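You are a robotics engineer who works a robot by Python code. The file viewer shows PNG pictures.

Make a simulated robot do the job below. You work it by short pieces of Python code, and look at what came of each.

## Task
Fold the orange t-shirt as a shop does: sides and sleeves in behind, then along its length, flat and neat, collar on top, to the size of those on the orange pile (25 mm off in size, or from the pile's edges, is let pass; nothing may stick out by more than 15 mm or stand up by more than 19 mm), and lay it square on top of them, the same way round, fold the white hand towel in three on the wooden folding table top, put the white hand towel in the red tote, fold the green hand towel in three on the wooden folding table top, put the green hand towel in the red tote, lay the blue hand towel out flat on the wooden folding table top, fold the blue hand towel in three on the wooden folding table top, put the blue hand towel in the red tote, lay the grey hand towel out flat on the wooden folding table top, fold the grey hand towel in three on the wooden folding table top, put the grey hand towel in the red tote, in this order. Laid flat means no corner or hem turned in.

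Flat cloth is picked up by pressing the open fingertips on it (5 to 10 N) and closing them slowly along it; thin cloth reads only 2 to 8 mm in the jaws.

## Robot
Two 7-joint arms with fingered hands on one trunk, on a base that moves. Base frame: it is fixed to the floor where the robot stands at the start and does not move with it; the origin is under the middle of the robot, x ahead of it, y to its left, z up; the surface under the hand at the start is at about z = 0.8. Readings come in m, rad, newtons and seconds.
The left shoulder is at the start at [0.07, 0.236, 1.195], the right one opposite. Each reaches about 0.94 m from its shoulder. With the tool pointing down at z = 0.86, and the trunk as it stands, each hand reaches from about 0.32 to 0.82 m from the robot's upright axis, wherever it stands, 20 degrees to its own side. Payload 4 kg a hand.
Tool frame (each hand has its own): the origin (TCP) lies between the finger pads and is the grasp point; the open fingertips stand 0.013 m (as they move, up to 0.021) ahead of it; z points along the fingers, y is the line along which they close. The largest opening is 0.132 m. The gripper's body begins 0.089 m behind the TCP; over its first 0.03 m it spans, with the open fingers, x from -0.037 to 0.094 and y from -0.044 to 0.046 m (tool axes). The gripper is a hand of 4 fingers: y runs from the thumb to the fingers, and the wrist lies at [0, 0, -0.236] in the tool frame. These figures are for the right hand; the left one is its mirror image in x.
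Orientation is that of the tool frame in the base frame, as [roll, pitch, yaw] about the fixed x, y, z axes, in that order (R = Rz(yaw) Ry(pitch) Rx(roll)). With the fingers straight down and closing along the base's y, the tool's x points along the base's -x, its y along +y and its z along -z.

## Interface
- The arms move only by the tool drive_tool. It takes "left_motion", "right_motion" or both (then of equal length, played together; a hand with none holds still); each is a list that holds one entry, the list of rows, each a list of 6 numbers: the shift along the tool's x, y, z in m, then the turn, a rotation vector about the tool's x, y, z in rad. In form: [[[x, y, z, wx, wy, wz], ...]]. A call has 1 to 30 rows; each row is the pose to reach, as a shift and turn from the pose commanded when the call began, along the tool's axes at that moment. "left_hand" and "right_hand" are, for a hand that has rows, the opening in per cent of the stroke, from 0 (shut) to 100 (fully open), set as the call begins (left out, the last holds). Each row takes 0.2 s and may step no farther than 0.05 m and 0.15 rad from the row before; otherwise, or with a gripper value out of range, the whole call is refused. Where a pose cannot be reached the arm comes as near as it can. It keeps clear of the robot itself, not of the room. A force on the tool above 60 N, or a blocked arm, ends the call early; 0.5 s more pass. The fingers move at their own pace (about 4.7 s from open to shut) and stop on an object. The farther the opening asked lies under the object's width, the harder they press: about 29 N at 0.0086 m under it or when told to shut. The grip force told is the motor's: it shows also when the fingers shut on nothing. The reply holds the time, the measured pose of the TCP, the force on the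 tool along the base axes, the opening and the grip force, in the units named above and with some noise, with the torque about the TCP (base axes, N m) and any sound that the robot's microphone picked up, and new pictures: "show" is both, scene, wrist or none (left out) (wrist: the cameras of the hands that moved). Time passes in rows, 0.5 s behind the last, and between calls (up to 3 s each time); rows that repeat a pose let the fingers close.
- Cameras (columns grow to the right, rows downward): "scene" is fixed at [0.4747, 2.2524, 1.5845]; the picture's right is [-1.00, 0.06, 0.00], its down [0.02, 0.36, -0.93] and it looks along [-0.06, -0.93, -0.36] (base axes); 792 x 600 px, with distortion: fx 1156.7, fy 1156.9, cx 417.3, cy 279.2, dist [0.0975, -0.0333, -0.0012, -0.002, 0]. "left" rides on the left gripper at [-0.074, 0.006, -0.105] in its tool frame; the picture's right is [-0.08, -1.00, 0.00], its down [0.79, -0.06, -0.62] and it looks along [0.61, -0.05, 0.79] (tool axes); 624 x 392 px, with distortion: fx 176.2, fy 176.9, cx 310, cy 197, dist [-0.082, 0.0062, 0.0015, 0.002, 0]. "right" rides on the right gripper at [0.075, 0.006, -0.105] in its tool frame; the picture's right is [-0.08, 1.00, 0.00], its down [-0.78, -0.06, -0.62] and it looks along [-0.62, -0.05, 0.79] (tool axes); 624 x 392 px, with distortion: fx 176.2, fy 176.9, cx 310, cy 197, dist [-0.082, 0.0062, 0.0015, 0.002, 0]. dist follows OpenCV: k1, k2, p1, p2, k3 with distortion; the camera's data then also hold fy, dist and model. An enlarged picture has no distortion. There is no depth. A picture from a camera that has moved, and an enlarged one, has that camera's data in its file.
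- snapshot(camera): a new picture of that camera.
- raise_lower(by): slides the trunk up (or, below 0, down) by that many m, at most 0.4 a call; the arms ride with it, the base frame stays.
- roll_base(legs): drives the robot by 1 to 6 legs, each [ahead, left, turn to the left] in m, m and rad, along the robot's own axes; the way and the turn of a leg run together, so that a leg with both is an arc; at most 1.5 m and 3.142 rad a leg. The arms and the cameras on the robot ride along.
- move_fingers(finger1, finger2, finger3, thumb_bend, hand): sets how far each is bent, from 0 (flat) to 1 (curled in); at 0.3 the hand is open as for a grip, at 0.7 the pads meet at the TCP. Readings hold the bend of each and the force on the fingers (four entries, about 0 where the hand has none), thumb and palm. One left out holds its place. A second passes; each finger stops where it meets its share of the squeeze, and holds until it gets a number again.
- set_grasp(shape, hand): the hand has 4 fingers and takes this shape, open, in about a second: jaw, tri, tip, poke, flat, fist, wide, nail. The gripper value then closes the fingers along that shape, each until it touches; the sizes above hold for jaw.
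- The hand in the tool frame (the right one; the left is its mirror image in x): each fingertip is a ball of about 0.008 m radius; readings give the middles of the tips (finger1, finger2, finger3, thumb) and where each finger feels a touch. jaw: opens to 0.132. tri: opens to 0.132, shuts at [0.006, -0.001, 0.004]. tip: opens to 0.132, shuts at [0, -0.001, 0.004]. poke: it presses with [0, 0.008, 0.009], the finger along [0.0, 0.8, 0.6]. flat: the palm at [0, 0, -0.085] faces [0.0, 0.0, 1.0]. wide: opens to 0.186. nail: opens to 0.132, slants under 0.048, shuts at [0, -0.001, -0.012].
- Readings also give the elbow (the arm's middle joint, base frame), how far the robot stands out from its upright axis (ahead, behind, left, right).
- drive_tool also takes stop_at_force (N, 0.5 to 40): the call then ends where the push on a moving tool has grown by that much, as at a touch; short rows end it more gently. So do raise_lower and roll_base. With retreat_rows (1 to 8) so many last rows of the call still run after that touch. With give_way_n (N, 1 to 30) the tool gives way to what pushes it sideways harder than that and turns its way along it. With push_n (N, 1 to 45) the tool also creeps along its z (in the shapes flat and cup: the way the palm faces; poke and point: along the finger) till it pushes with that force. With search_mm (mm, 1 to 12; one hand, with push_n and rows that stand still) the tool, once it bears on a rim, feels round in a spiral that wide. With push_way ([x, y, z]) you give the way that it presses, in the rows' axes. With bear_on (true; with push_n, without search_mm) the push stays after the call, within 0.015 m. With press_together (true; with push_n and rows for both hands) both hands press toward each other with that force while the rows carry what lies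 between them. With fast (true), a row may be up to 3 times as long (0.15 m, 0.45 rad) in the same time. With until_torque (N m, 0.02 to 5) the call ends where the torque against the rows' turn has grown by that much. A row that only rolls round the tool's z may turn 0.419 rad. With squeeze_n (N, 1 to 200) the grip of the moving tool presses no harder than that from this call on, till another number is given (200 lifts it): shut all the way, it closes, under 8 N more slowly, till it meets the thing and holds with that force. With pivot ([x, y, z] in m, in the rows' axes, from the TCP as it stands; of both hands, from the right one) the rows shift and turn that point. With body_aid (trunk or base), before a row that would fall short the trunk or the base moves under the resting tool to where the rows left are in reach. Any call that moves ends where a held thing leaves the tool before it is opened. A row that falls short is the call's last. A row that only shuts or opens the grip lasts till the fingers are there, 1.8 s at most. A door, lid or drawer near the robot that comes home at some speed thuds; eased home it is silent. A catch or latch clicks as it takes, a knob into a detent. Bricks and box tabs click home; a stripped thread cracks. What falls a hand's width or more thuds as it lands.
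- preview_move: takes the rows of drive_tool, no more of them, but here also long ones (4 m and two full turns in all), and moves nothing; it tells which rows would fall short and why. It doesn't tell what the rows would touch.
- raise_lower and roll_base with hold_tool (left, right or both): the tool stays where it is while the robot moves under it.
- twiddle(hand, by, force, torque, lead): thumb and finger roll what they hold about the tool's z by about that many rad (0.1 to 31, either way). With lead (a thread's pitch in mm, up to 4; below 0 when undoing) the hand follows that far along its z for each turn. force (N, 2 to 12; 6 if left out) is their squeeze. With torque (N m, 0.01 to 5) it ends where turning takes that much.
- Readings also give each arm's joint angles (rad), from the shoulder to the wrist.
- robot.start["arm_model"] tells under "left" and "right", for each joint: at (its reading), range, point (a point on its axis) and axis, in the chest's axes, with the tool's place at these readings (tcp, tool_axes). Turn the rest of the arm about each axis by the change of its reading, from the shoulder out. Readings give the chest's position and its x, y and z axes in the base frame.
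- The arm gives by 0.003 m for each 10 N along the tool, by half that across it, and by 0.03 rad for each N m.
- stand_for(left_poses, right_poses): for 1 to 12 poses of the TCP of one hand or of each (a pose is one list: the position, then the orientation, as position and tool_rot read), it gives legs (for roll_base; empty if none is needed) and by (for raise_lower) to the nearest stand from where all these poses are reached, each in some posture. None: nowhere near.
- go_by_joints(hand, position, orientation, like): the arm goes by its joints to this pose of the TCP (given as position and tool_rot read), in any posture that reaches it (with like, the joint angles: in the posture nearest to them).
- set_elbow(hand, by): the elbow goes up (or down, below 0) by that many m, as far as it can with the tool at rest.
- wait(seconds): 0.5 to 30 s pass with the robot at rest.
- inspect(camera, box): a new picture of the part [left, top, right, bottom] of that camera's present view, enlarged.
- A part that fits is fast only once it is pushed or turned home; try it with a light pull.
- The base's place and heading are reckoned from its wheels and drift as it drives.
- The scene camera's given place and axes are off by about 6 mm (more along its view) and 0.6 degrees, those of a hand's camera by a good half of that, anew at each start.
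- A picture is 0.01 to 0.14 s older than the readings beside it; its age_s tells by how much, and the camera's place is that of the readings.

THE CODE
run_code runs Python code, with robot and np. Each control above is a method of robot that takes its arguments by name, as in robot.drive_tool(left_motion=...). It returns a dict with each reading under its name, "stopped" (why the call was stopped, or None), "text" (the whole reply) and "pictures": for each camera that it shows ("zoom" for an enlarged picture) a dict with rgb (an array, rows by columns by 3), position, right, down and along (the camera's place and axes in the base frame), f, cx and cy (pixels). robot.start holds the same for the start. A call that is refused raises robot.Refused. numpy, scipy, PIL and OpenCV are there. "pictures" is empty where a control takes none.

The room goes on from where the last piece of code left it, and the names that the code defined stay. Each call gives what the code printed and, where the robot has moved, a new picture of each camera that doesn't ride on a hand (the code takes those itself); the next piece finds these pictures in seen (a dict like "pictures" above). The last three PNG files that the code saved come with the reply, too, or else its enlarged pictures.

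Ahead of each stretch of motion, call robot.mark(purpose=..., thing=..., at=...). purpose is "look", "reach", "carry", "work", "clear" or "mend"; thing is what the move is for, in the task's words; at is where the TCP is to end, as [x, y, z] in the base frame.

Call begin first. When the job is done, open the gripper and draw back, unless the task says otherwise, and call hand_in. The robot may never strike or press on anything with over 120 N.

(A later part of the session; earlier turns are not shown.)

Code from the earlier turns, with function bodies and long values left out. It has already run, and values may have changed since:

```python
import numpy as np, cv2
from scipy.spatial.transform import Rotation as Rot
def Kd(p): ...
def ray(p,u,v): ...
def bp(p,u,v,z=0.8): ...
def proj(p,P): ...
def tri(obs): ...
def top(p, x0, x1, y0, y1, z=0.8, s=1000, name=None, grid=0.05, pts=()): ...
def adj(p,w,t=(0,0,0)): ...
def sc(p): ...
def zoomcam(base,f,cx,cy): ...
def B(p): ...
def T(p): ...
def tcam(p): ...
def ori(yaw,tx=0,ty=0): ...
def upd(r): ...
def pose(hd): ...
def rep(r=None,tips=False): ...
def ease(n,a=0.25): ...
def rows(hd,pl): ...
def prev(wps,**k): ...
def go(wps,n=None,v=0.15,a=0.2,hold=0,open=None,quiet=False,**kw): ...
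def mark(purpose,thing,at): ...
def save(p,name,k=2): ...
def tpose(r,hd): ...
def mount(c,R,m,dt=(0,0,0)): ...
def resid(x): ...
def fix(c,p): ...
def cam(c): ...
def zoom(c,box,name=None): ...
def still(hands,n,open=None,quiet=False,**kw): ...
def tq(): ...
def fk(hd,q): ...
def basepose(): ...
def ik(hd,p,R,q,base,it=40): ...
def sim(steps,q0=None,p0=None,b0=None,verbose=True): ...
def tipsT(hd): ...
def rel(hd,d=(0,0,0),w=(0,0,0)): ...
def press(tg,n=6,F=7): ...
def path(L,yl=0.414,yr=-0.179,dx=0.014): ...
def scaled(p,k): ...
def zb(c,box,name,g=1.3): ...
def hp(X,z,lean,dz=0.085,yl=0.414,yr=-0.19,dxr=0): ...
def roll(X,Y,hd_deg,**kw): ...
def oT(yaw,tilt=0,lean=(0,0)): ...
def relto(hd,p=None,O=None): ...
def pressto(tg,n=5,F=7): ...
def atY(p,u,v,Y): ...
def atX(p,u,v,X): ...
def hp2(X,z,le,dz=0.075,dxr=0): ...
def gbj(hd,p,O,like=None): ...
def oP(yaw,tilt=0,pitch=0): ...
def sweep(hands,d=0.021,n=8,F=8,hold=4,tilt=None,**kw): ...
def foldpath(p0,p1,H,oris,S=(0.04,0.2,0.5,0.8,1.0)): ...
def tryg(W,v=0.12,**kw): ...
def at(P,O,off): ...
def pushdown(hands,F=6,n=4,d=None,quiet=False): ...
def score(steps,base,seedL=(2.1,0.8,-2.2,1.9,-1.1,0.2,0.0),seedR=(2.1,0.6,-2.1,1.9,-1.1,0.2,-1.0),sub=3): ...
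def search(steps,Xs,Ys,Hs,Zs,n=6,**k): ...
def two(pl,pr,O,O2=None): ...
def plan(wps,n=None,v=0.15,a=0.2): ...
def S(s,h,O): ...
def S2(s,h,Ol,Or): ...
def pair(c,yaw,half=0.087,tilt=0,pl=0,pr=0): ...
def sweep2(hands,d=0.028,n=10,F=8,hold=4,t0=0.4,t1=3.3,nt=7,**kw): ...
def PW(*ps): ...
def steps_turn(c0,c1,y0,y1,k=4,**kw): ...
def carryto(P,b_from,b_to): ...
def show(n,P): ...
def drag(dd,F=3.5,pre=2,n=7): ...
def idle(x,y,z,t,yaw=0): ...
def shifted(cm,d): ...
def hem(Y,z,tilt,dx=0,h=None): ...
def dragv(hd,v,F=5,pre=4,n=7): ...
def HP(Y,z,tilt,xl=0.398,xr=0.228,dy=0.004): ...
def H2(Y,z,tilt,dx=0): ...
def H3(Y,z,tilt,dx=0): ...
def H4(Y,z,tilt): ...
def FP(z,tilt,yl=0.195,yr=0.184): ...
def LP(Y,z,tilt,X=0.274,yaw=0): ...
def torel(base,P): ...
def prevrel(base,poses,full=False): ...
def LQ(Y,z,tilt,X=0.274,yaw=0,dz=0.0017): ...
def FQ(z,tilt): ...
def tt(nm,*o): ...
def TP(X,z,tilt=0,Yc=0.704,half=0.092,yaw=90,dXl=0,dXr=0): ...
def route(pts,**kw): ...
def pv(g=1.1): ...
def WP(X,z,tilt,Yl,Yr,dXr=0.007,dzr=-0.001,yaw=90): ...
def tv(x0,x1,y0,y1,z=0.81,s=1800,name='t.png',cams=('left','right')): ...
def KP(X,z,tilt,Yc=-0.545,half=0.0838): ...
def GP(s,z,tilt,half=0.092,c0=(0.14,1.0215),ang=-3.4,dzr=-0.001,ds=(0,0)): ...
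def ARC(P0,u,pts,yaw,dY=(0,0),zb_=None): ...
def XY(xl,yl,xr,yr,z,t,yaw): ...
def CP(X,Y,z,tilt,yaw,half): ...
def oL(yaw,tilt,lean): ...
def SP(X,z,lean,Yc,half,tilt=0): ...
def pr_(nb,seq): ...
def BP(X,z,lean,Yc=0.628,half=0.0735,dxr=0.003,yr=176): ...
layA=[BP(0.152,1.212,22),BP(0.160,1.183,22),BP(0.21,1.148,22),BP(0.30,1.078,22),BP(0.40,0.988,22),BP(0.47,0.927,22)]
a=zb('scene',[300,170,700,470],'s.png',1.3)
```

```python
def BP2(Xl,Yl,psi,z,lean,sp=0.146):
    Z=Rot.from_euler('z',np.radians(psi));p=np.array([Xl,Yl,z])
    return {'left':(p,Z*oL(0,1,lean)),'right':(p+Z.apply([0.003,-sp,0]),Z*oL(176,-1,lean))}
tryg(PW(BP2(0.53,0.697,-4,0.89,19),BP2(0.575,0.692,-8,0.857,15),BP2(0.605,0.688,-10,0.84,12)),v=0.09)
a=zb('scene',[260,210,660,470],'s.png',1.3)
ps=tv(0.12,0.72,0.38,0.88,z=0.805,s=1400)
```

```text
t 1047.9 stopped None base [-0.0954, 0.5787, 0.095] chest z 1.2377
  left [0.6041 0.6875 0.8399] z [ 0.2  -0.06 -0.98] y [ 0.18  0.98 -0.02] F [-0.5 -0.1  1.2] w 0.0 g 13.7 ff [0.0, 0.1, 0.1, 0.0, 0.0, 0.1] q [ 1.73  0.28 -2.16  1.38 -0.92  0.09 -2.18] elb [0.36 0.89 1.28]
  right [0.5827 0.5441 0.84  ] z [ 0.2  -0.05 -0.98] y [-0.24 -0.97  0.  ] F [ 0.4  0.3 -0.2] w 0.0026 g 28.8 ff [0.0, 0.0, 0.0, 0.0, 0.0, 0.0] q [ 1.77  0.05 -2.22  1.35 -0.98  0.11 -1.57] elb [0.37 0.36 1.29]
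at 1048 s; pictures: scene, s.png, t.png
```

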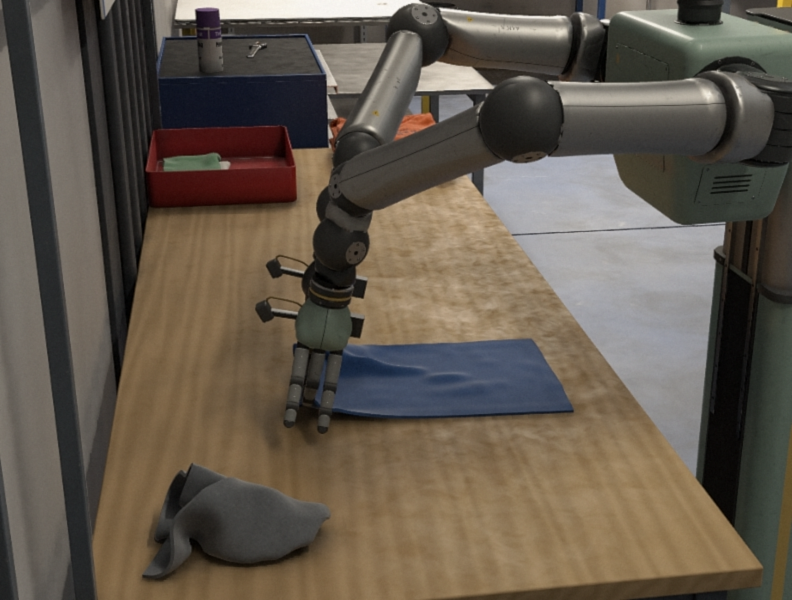

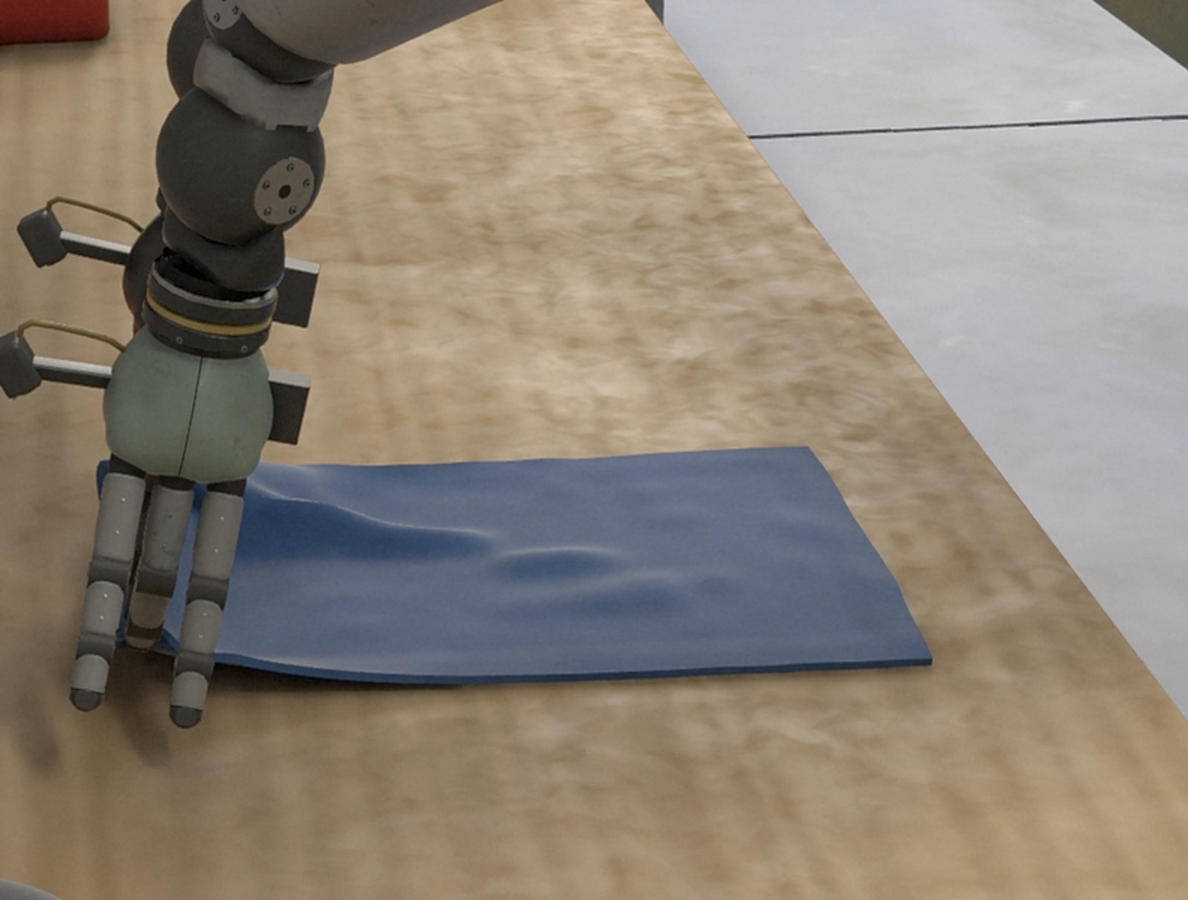

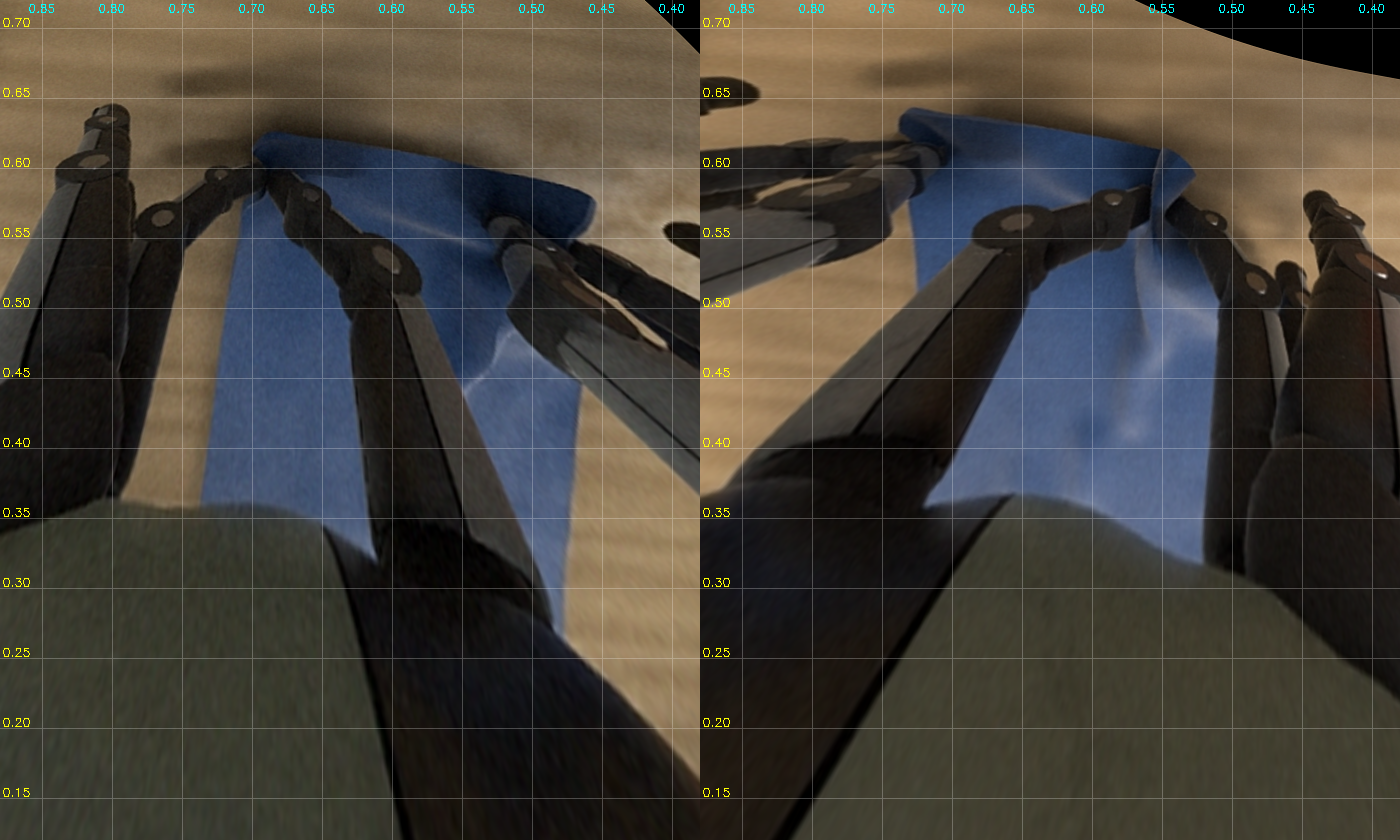

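```python
print(bp(a,931,662,0.802).round(3),bp(a,808,447,0.805).round(3),bp(a,460,685,0.802).round(3),bp(a,330,465,0.805).round(3))
l,r=pv(1.5)
l2=zb('left',[300,130,560,300],'l2.png',1.6)
```

```text
[0.204 0.751 0.802] [0.2   0.495 0.805] [0.436 0.74  0.802] [0.467 0.479 0.805]
at 1048 s; pictures: lr.png, l2.png
```

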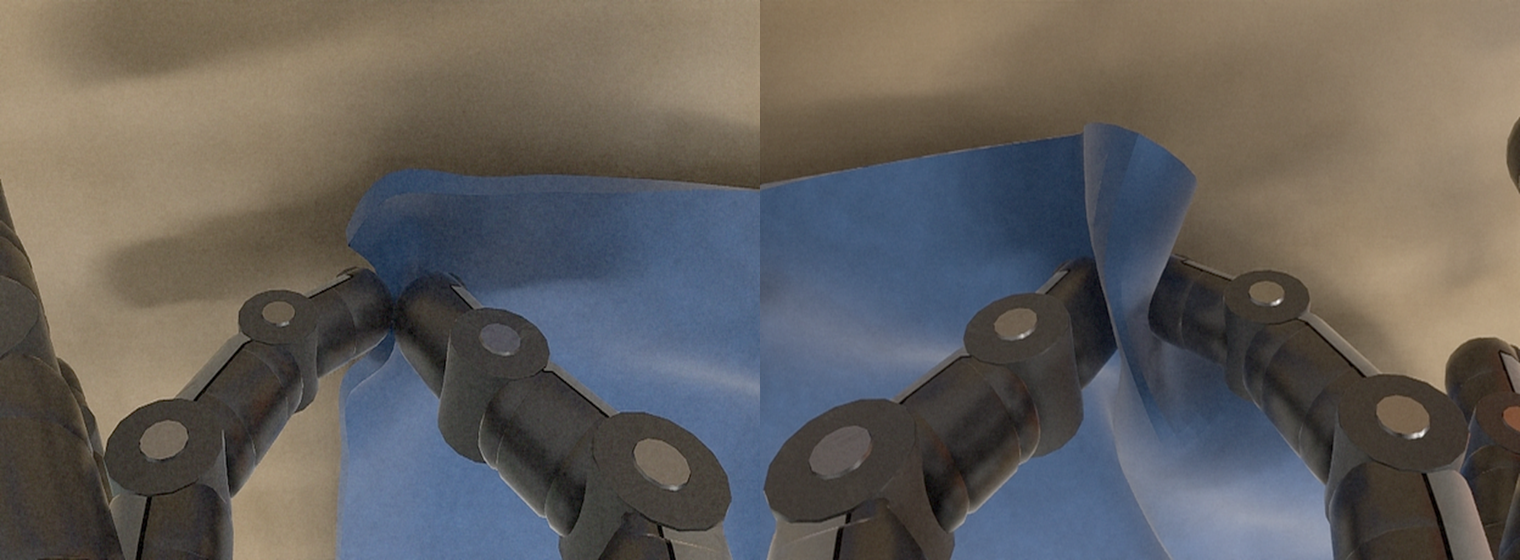

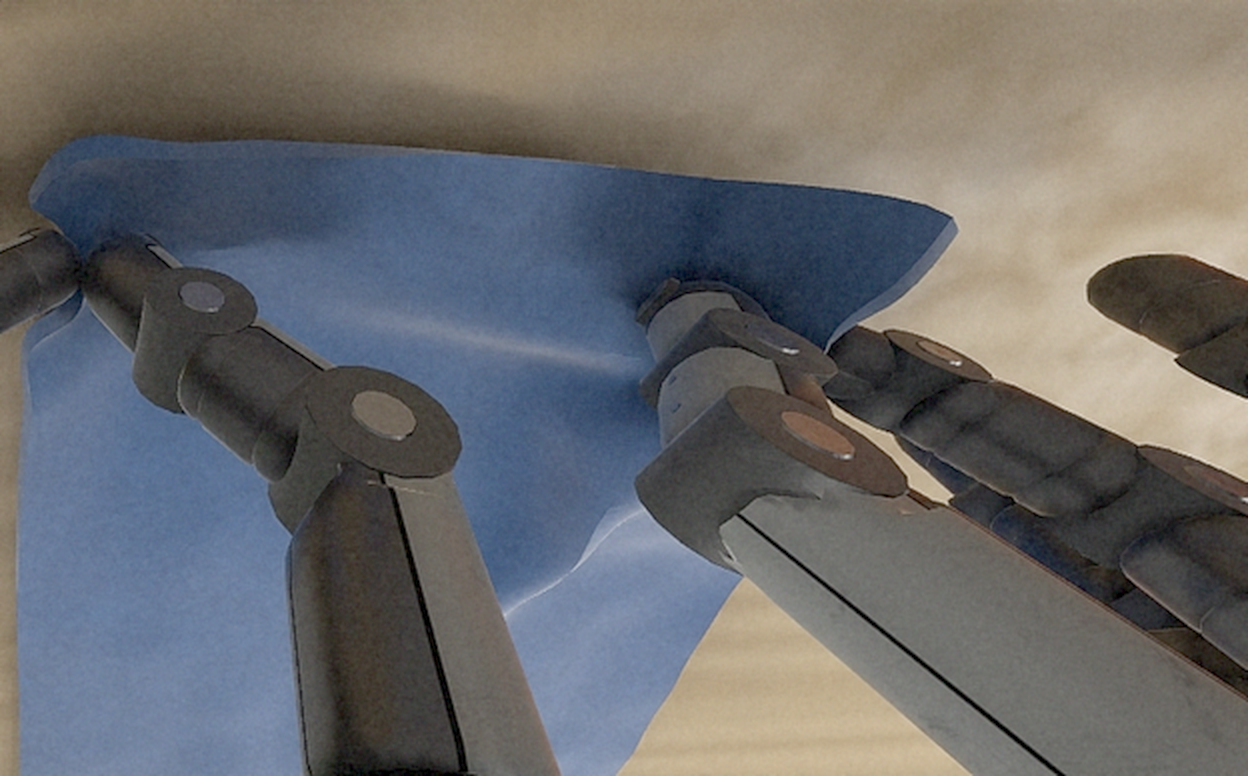

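```python
print(r['rgb'].shape,l['rgb'].shape)
sx=r['rgb'].shape[1]/760;sy=r['rgb'].shape[0]/560
R_=lambda u,v:(r,(u-760)*sx,v*sy)
tt('ridge top',R_(1090,125),(l2,950,220))
for z in (0.805,0.82,0.835,0.85,0.865): print(z,bp(*R_(1195,178),z).round(3),bp(*R_(1160,285),z).round(3))
r2=zb('right',[295,120,375,200],'r2.png',1.7)
```

```text
(776, 1248, 3) (776, 1248, 3)
ridge top [0.613 0.542 0.86 ] [0.005 0.005]
0.805 [0.595 0.526 0.805] [0.574 0.542 0.805]
0.82 [0.598 0.526 0.82 ] [0.579 0.541 0.82 ]
0.835 [0.601 0.526 0.835] [0.584 0.539 0.835]
0.85 [0.604 0.527 0.85 ] [0.589 0.538 0.85 ]
0.865 [0.606 0.527 0.865] [0.594 0.536 0.865]
at 1048 s; pictures: r2.png
```

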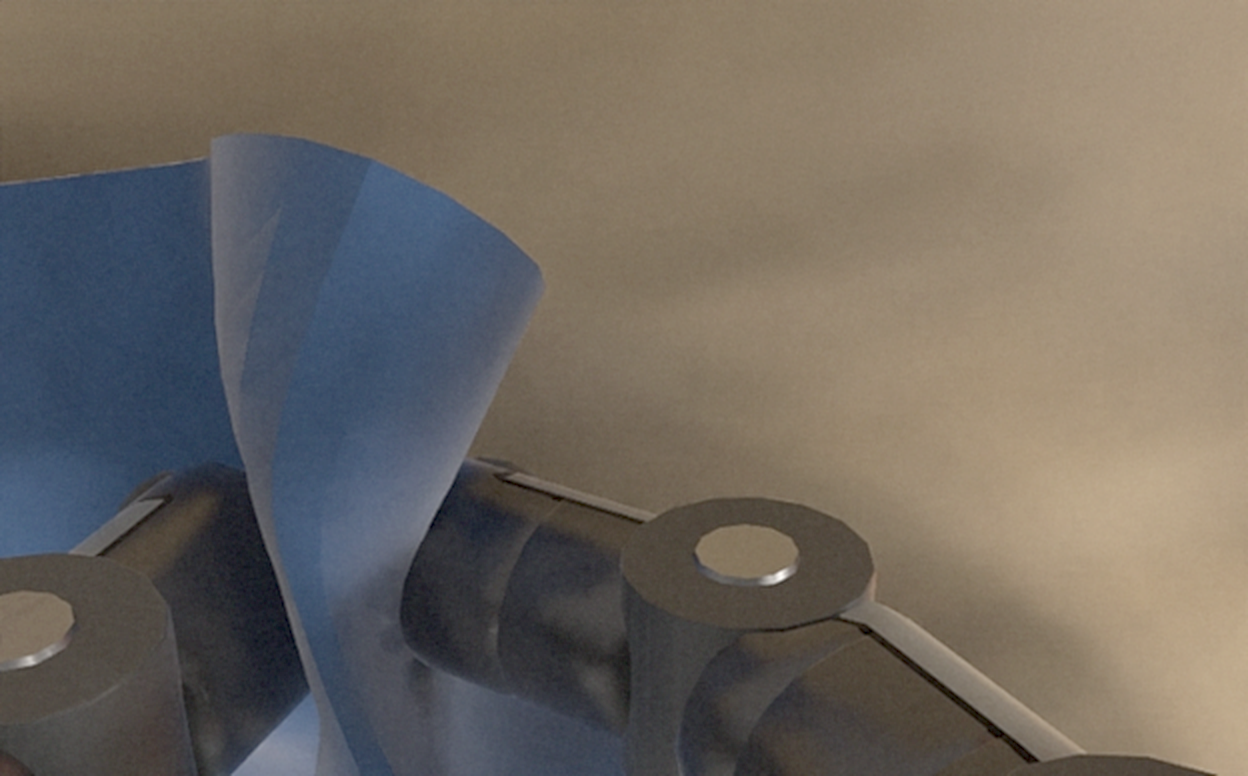

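```python
pl_,Rl_=pose('left')
mark('clear','blue hand towel',(0.56,0.83,0.95))
go({'left':[(pl_+[0.002,0.0,-0.014],Rl_)]},n=2,quiet=True)
go({'left':[(pl_+[0.003,0.008,-0.014],Rl_)]},n=4,open=26)
tryg({'left':[(pl_+[0.0,0.03,0.025],Rl_),(np.array([0.575,0.79,0.925]),oL(15,0,6)),(np.array([0.56,0.83,0.95]),oP(35,0))]},v=0.13,open=40)
a=zb('scene',[260,290,440,450],'s.png',1.5)
l=zb('left',None,'l.png',1.5)
```

```text
t 1049.8 stopped None base [-0.0954, 0.5787, 0.095] chest z 1.2377
  left [0.6077 0.6951 0.8266] z [ 0.2  -0.06 -0.98] y [ 0.18  0.98 -0.02] F [-0.5 -0.1  1.4] w 0.0359 g 0.0 ff [0.0, 0.0, 0.0, 0.0, 0.0, 0.0] q [ 1.71  0.29 -2.18  1.36 -0.89  0.08 -2.2 ] elb [0.37 0.89 1.27]
  right [0.5826 0.5443 0.8401] z [ 0.2  -0.05 -0.98] y [-0.24 -0.97  0.  ] F [ 0.4  0.2 -0.1] w 0.0026 g 28.3 ff [0.0, 0.0, 0.0, 0.1, 0.0, 0.0] q [ 1.77  0.05 -2.22  1.35 -0.98  0.11 -1.57] elb [0.37 0.36 1.29]
t 1053.5 stopped None base [-0.0954, 0.5787, 0.095] chest z 1.2378
  left [0.5594 0.8289 0.9506] z [-0.  0. -1.] y [-0.57  0.82  0.  ] F [-0.4 -0.3  1.7] w 0.0524 g 0.0 ff [0.0, 0.0, 0.1, 0.1, 0.0, 0.0] q [ 1.91  0.56 -2.06  1.46 -1.3   0.31 -1.67] elb [0.32 0.98 1.33]
  right [0.5827 0.5447 0.8403] z [ 0.21 -0.05 -0.98] y [-0.24 -0.97  0.  ] F [ 0.4  0.3 -0.1] w 0.0026 g 28.9 ff [0.0, 0.0, 0.0, 0.0, 0.1, 0.0] q [ 1.77  0.05 -2.22  1.35 -0.98  0.11 -1.57] elb [0.37 0.36 1.29]
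at 1054 s; pictures: scene, s.png, l.png
```

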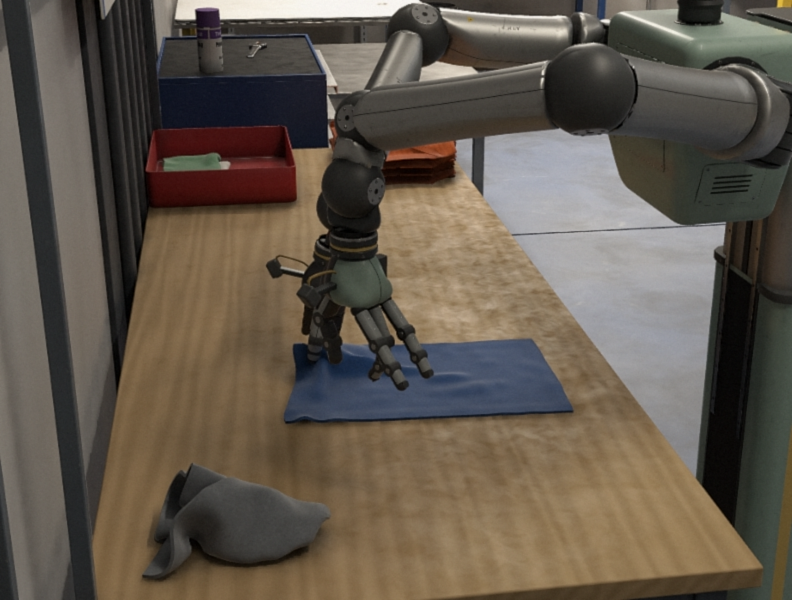

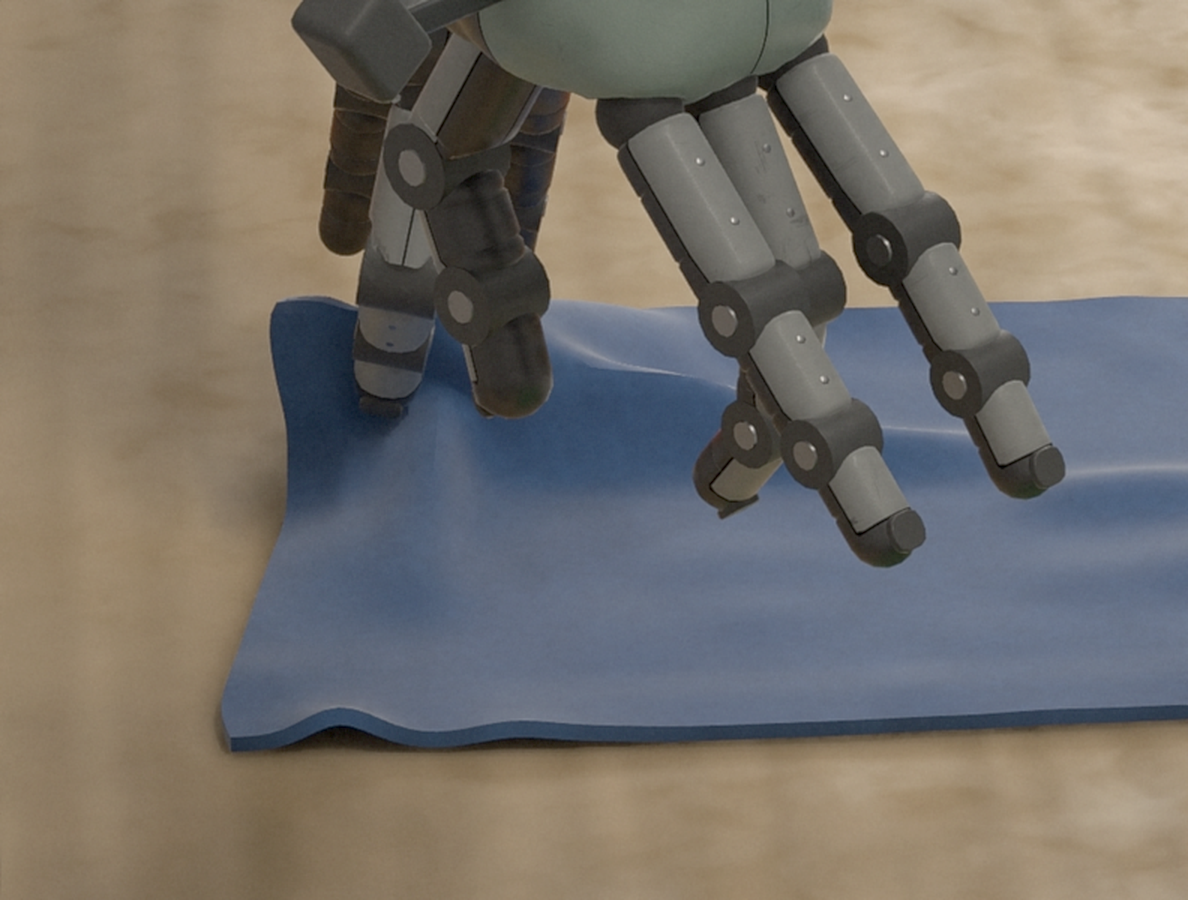

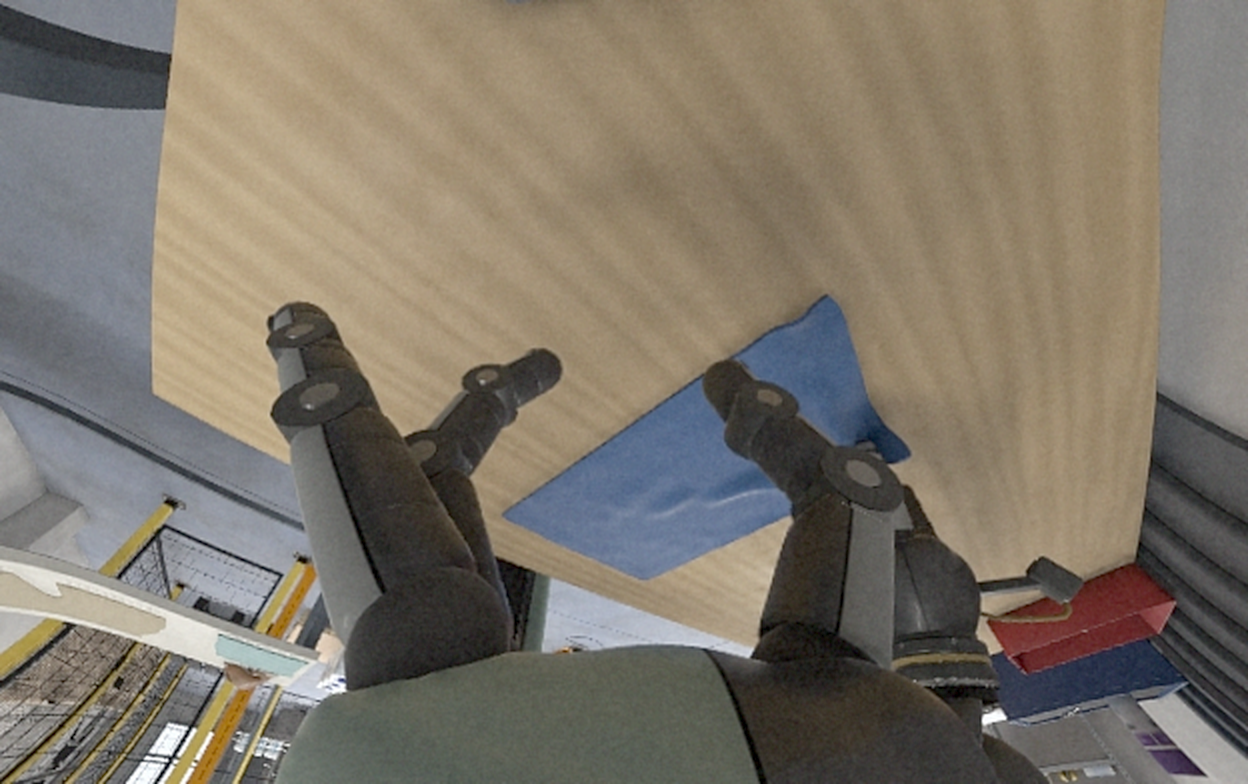

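```python
mark('carry','blue hand towel',(0.586,0.568,0.823))
pr0,Rr0=pose('right')
RX=lambda t:Rot.from_euler('x',np.radians(t))
tryg({'right':[(pr0+[0.0,0.002,0.007],Rr0*RX(-20)),(pr0+[0.002,0.014,-0.005],Rr0*RX(-22)),(pr0+[0.004,0.024,-0.016],Rr0*RX(-16))]},v=0.06,a=0.3)
r2=zb('right',[235,100,415,230],'r2.png',1.6)
```

```text
t 1058.2 stopped None base [-0.0954, 0.5787, 0.095] chest z 1.2382
  left [0.5589 0.8294 0.9502] z [-0.  0. -1.] y [-0.58  0.82  0.  ] F [-0.6  0.2  1.4] w 0.0524 g 0.1 ff [0.0, 0.1, 0.1, 0.1, 0.0, 0.0] q [ 1.92  0.56 -2.07  1.47 -1.29  0.32 -1.65] elb [0.32 0.98 1.33]
  right [0.587  0.5677 0.8241] z [ 0.13 -0.32 -0.94] y [-0.29 -0.92  0.27] F [ 0.7  0.  -0.9] w 0.0026 g 29.0 ff [0.0, 0.0, 0.1, 0.0, 0.0, 0.1] q [ 1.53 -0.3  -2.14  0.67 -1.39  0.12 -1.86] elb [0.35 0.48 1.21]
at 1058 s; pictures: scene, r2.png
```

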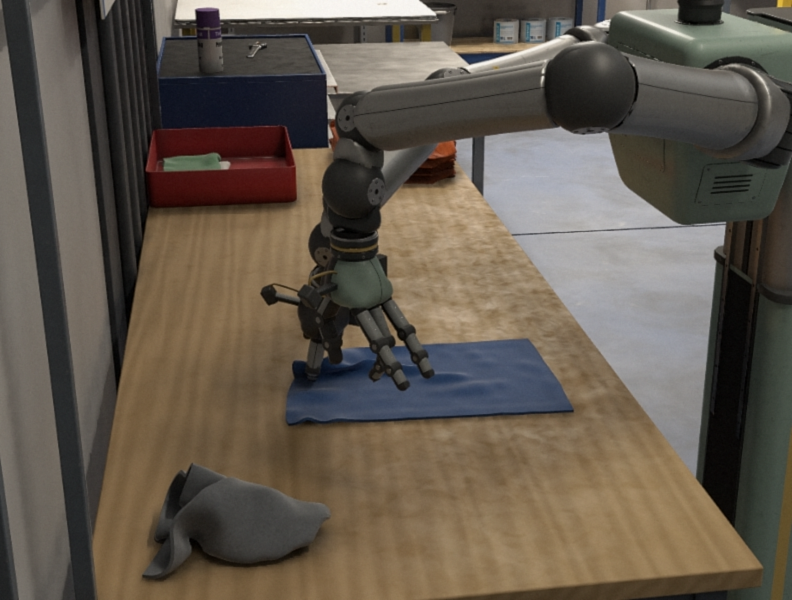

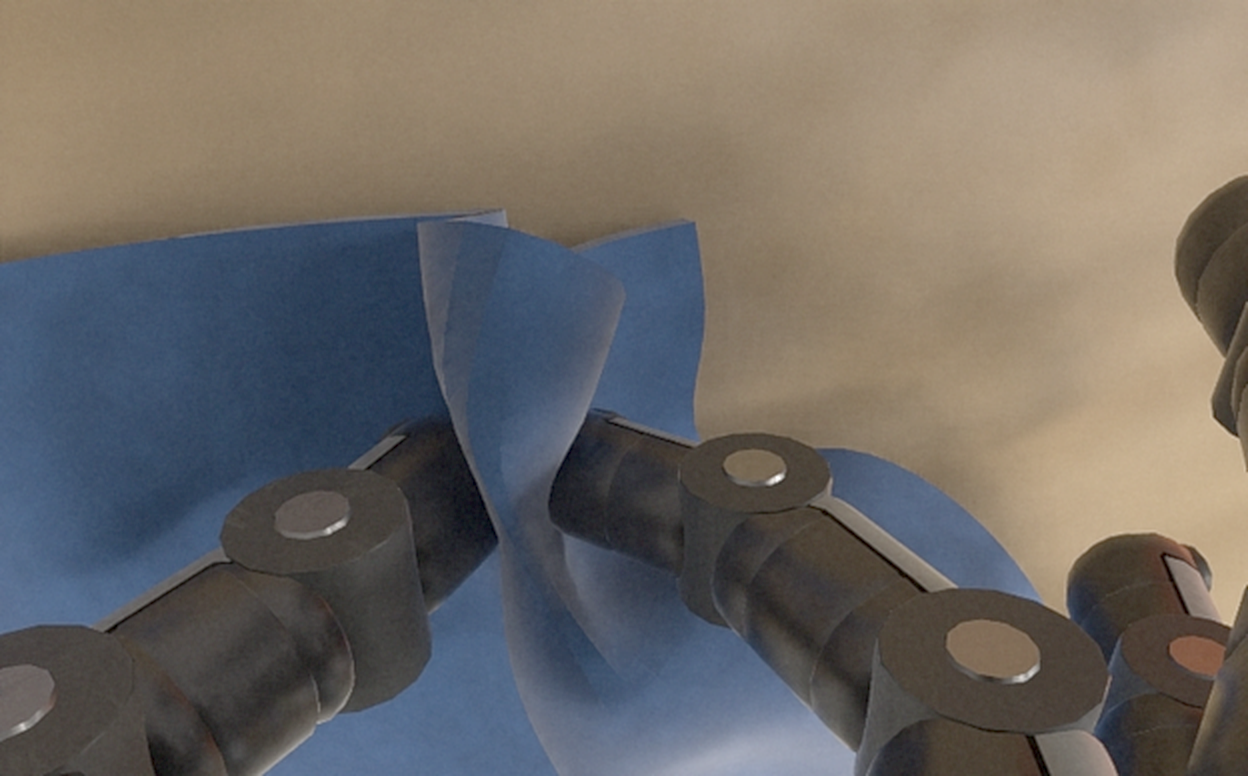

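```python
print('D',bp(r2,693,222,0.807).round(3),'edge',bp(r2,695,420,0.807).round(3),bp(r2,860,452,0.815).round(3))
ps=tv(0.15,0.70,0.40,0.82,z=0.807,s=1600)
print(tipsT('right'))
```

```text
D [0.605 0.532 0.807] edge [0.579 0.54  0.807] [0.566 0.52  0.815]
[[0.58736739 0.48943209 0.84630358]
 [0.58577236 0.55868947 0.82156634]
 [0.54303667 0.49907213 0.83696351]
 [0.59075782 0.57752457 0.81762117]]
at 1058 s; pictures: t.png
```

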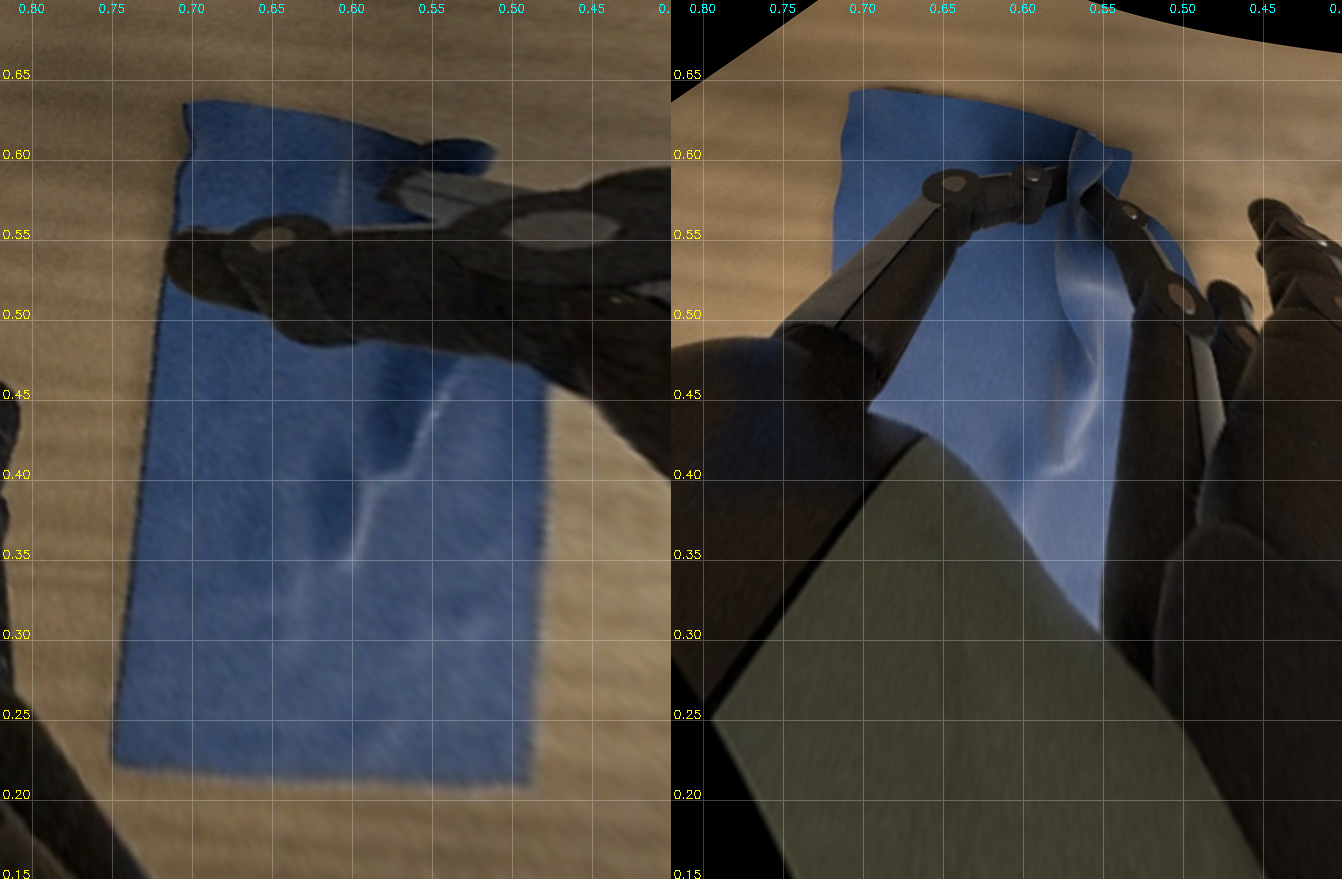

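```python
mark('work','blue hand towel',(0.596,0.508,0.818))
O1=oP(172,0.5)
tryg({'right':[(np.array([0.587,0.565,0.8205]),O1)]},v=0.06,a=0.3,quiet=True)
pressto({'right':(None,O1)},n=3,F=5)
print(tipsT('right').round(4))
r2=zb('right',[235,100,415,230],'r2.png',1.6)
```

```text
t 1062.7 stopped None base [-0.0954, 0.5787, 0.095] chest z 1.2379
  left [0.5589 0.8294 0.9503] z [-0.  0. -1.] y [-0.58  0.82  0.  ] F [-0.6 -0.1  1.3] w 0.0524 g 0.2 ff [0.1, 0.0, 0.0, 0.1, 0.0, 0.0] q [ 1.92  0.56 -2.07  1.47 -1.29  0.32 -1.66] elb [0.32 0.98 1.33]
  right [0.5868 0.5652 0.819 ] z [-0.    0.01 -1.  ] y [-0.14 -0.99 -0.01] F [-0.7 -0.1  3. ] w 0.0029 g 29.5 ff [0.0, 0.1, 0.1, 0.0, 0.1, 0.0] q [ 1.57 -0.03 -2.03  0.9  -1.19  0.28 -2.01] elb [0.37 0.39 1.22]
   left tool torque [ 0.04 -0.12 -0.02] tool F [ 0.6  0.2 -1.3]
   right tool torque [-0.12  0.13  0.01] tool F [-0.7  0.2 -3. ]
[[0.5986 0.4849 0.8141]
 [0.5862 0.5594 0.8137]
 [0.5526 0.4903 0.8143]
 [0.5884 0.577  0.8157]]
at 1063 s; pictures: scene, r2.png
```

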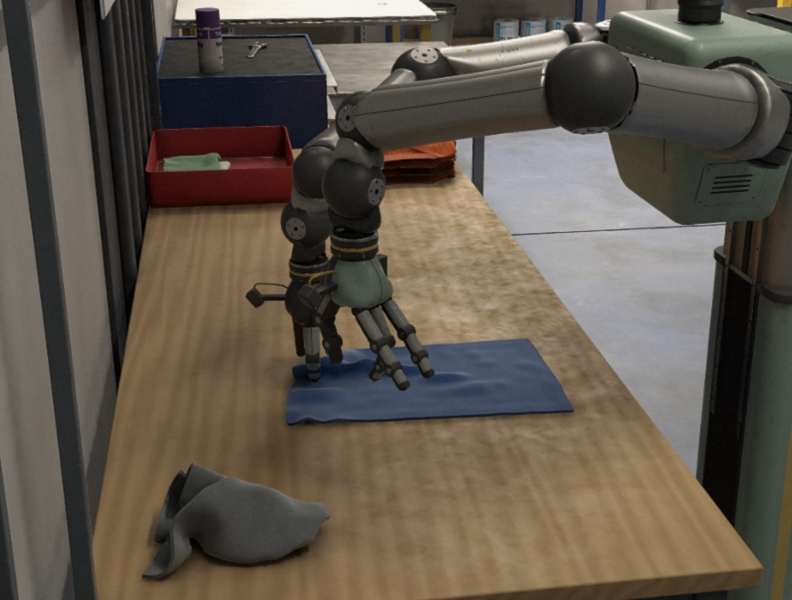

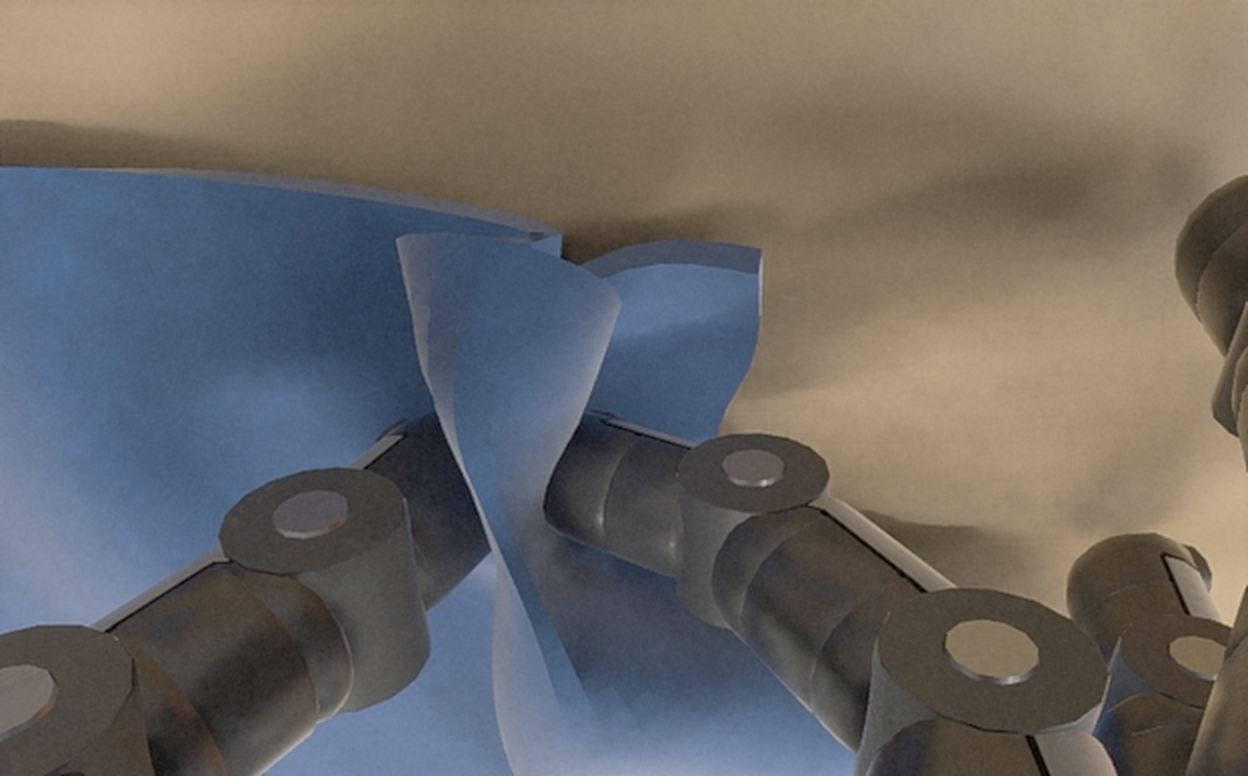

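```python
v=np.array([0.009,-0.056,0]);n=10
rw=[rel('right',v*min(1,(i+1)/n))[:3]+[float(np.radians(3.5*min(1,(i+1)/4))),0,0] for i in range(n)]
r_=upd(robot.drive_tool(right_motion=[rw+[rw[-1]]],right_hand=42,push_n=5));rep(tips=True);tq()
print(tipsT('right').round(4))
ps=tv(0.15,0.70,0.36,0.80,z=0.807,s=1600)
```

```text
t 1065.4 stopped None base [-0.0954, 0.5787, 0.095] chest z 1.2381
  left [0.5587 0.8297 0.9503] z [-0.  0. -1.] y [-0.58  0.82  0.  ] F [-0.3  0.1  1.6] w 0.0524 g 0.0 ff [0.0, 0.0, 0.1, 0.0, 0.1, 0.0] q [ 1.92  0.56 -2.07  1.46 -1.29  0.32 -1.66] elb [0.32 0.98 1.33]
    tips [[-0.0234, 0.1033, -0.013], [-0.0004, 0.0335, 0.0053], [0.0234, 0.1016, -0.0117], [-0.0004, -0.0354, 0.0029]] [0.0, 0.54, 0.02, 0.54]
  right [0.5965 0.5103 0.8186] z [ 0.01  0.07 -1.  ] y [-0.14 -0.99 -0.07] F [-0.8  2.8  7.5] w 0.0539 g 0.0 ff [0.0, 0.0, 0.0, 0.0, 0.0, 0.0] q [ 1.58  0.16 -2.01  1.04 -1.13  0.26 -2.06] elb [0.37 0.32 1.23]
    tips [[0.0227, 0.102, -0.0122], [-0.0002, 0.0342, 0.0047], [-0.0233, 0.1025, -0.0126], [-0.0003, -0.0384, 0.0045]] [0.01, 0.54, 0.0, 0.53]
   left tool torque [ 0.05 -0.05 -0.02] tool F [ 0.2  0.3 -1.6]
   right tool torque [-0.27  0.17  0.01] tool F [-1.2 -3.2 -7.3]
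[[0.605  0.4055 0.8236]
 [0.5917 0.4768 0.8115]
 [0.5594 0.4113 0.8241]
 [0.6014 0.5486 0.8168]]
at 1066 s; pictures: scene, t.png
```

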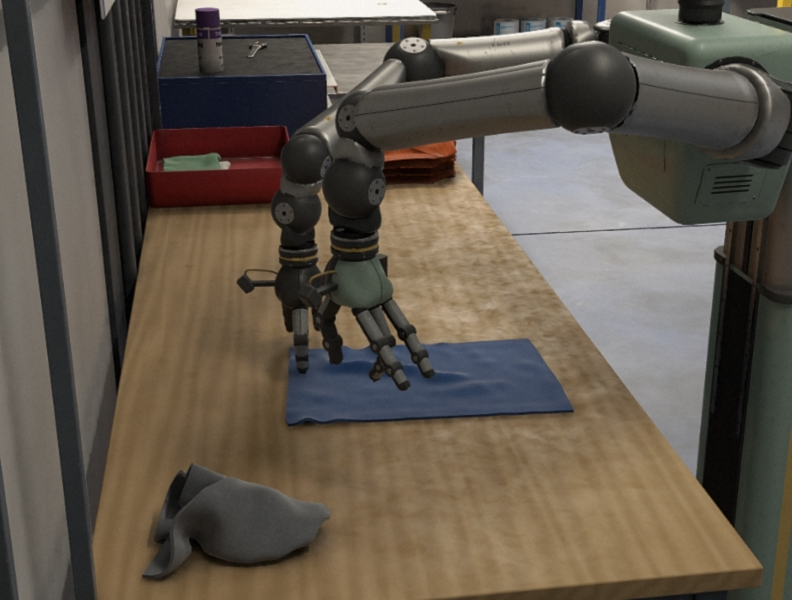

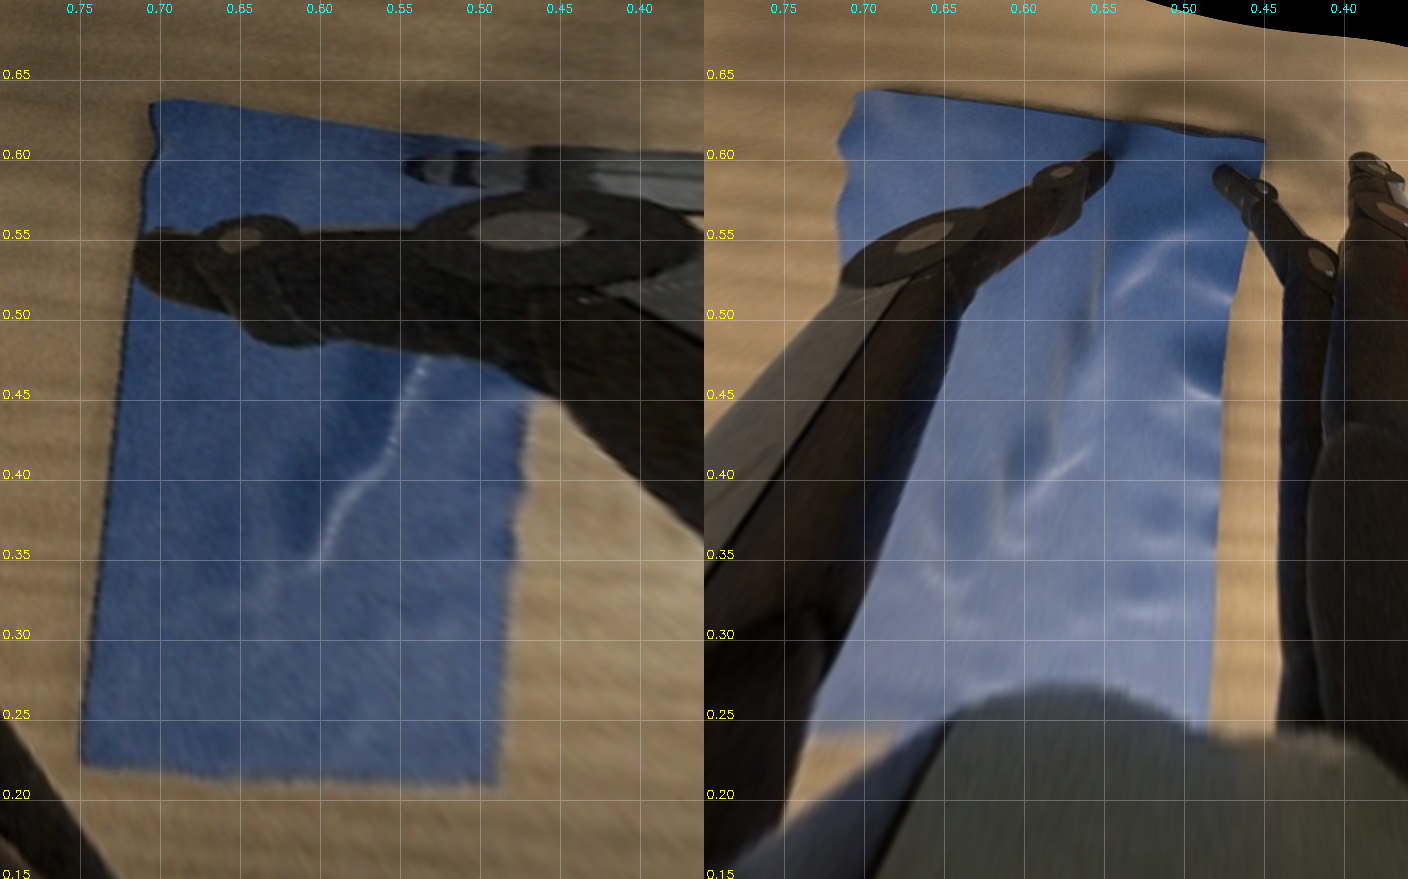

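```python
drag({'right':(0.019,-0.009,0)},F=5,pre=0,n=5)
ps=tv(0.15,0.70,0.36,0.80,z=0.807,s=1600)
a=zb('scene',[270,300,590,450],'s.png',1.4)
```

```text
t 1067.0 stopped None base [-0.0954, 0.5787, 0.095] chest z 1.238
  left [0.5586 0.8293 0.9505] z [-0.  0. -1.] y [-0.58  0.82  0.  ] F [-0.6  0.2  1.3] w 0.0524 g 0.0 ff [0.0, 0.0, 0.0, 0.1, 0.0, 0.0] q [ 1.92  0.56 -2.07  1.46 -1.29  0.32 -1.66] elb [0.32 0.98 1.33]
  right [0.6149 0.4993 0.8197] z [ 0.    0.07 -1.  ] y [-0.14 -0.99 -0.07] F [-1.8  0.6  4.9] w 0.0574 g 0.1 ff [0.1, 0.0, 0.0, 0.0, 0.0, 0.0] q [ 1.57  0.12 -2.04  0.92 -1.13  0.32 -2.13] elb [0.37 0.34 1.23]
at 1067 s; pictures: scene, t.png, s.png
```

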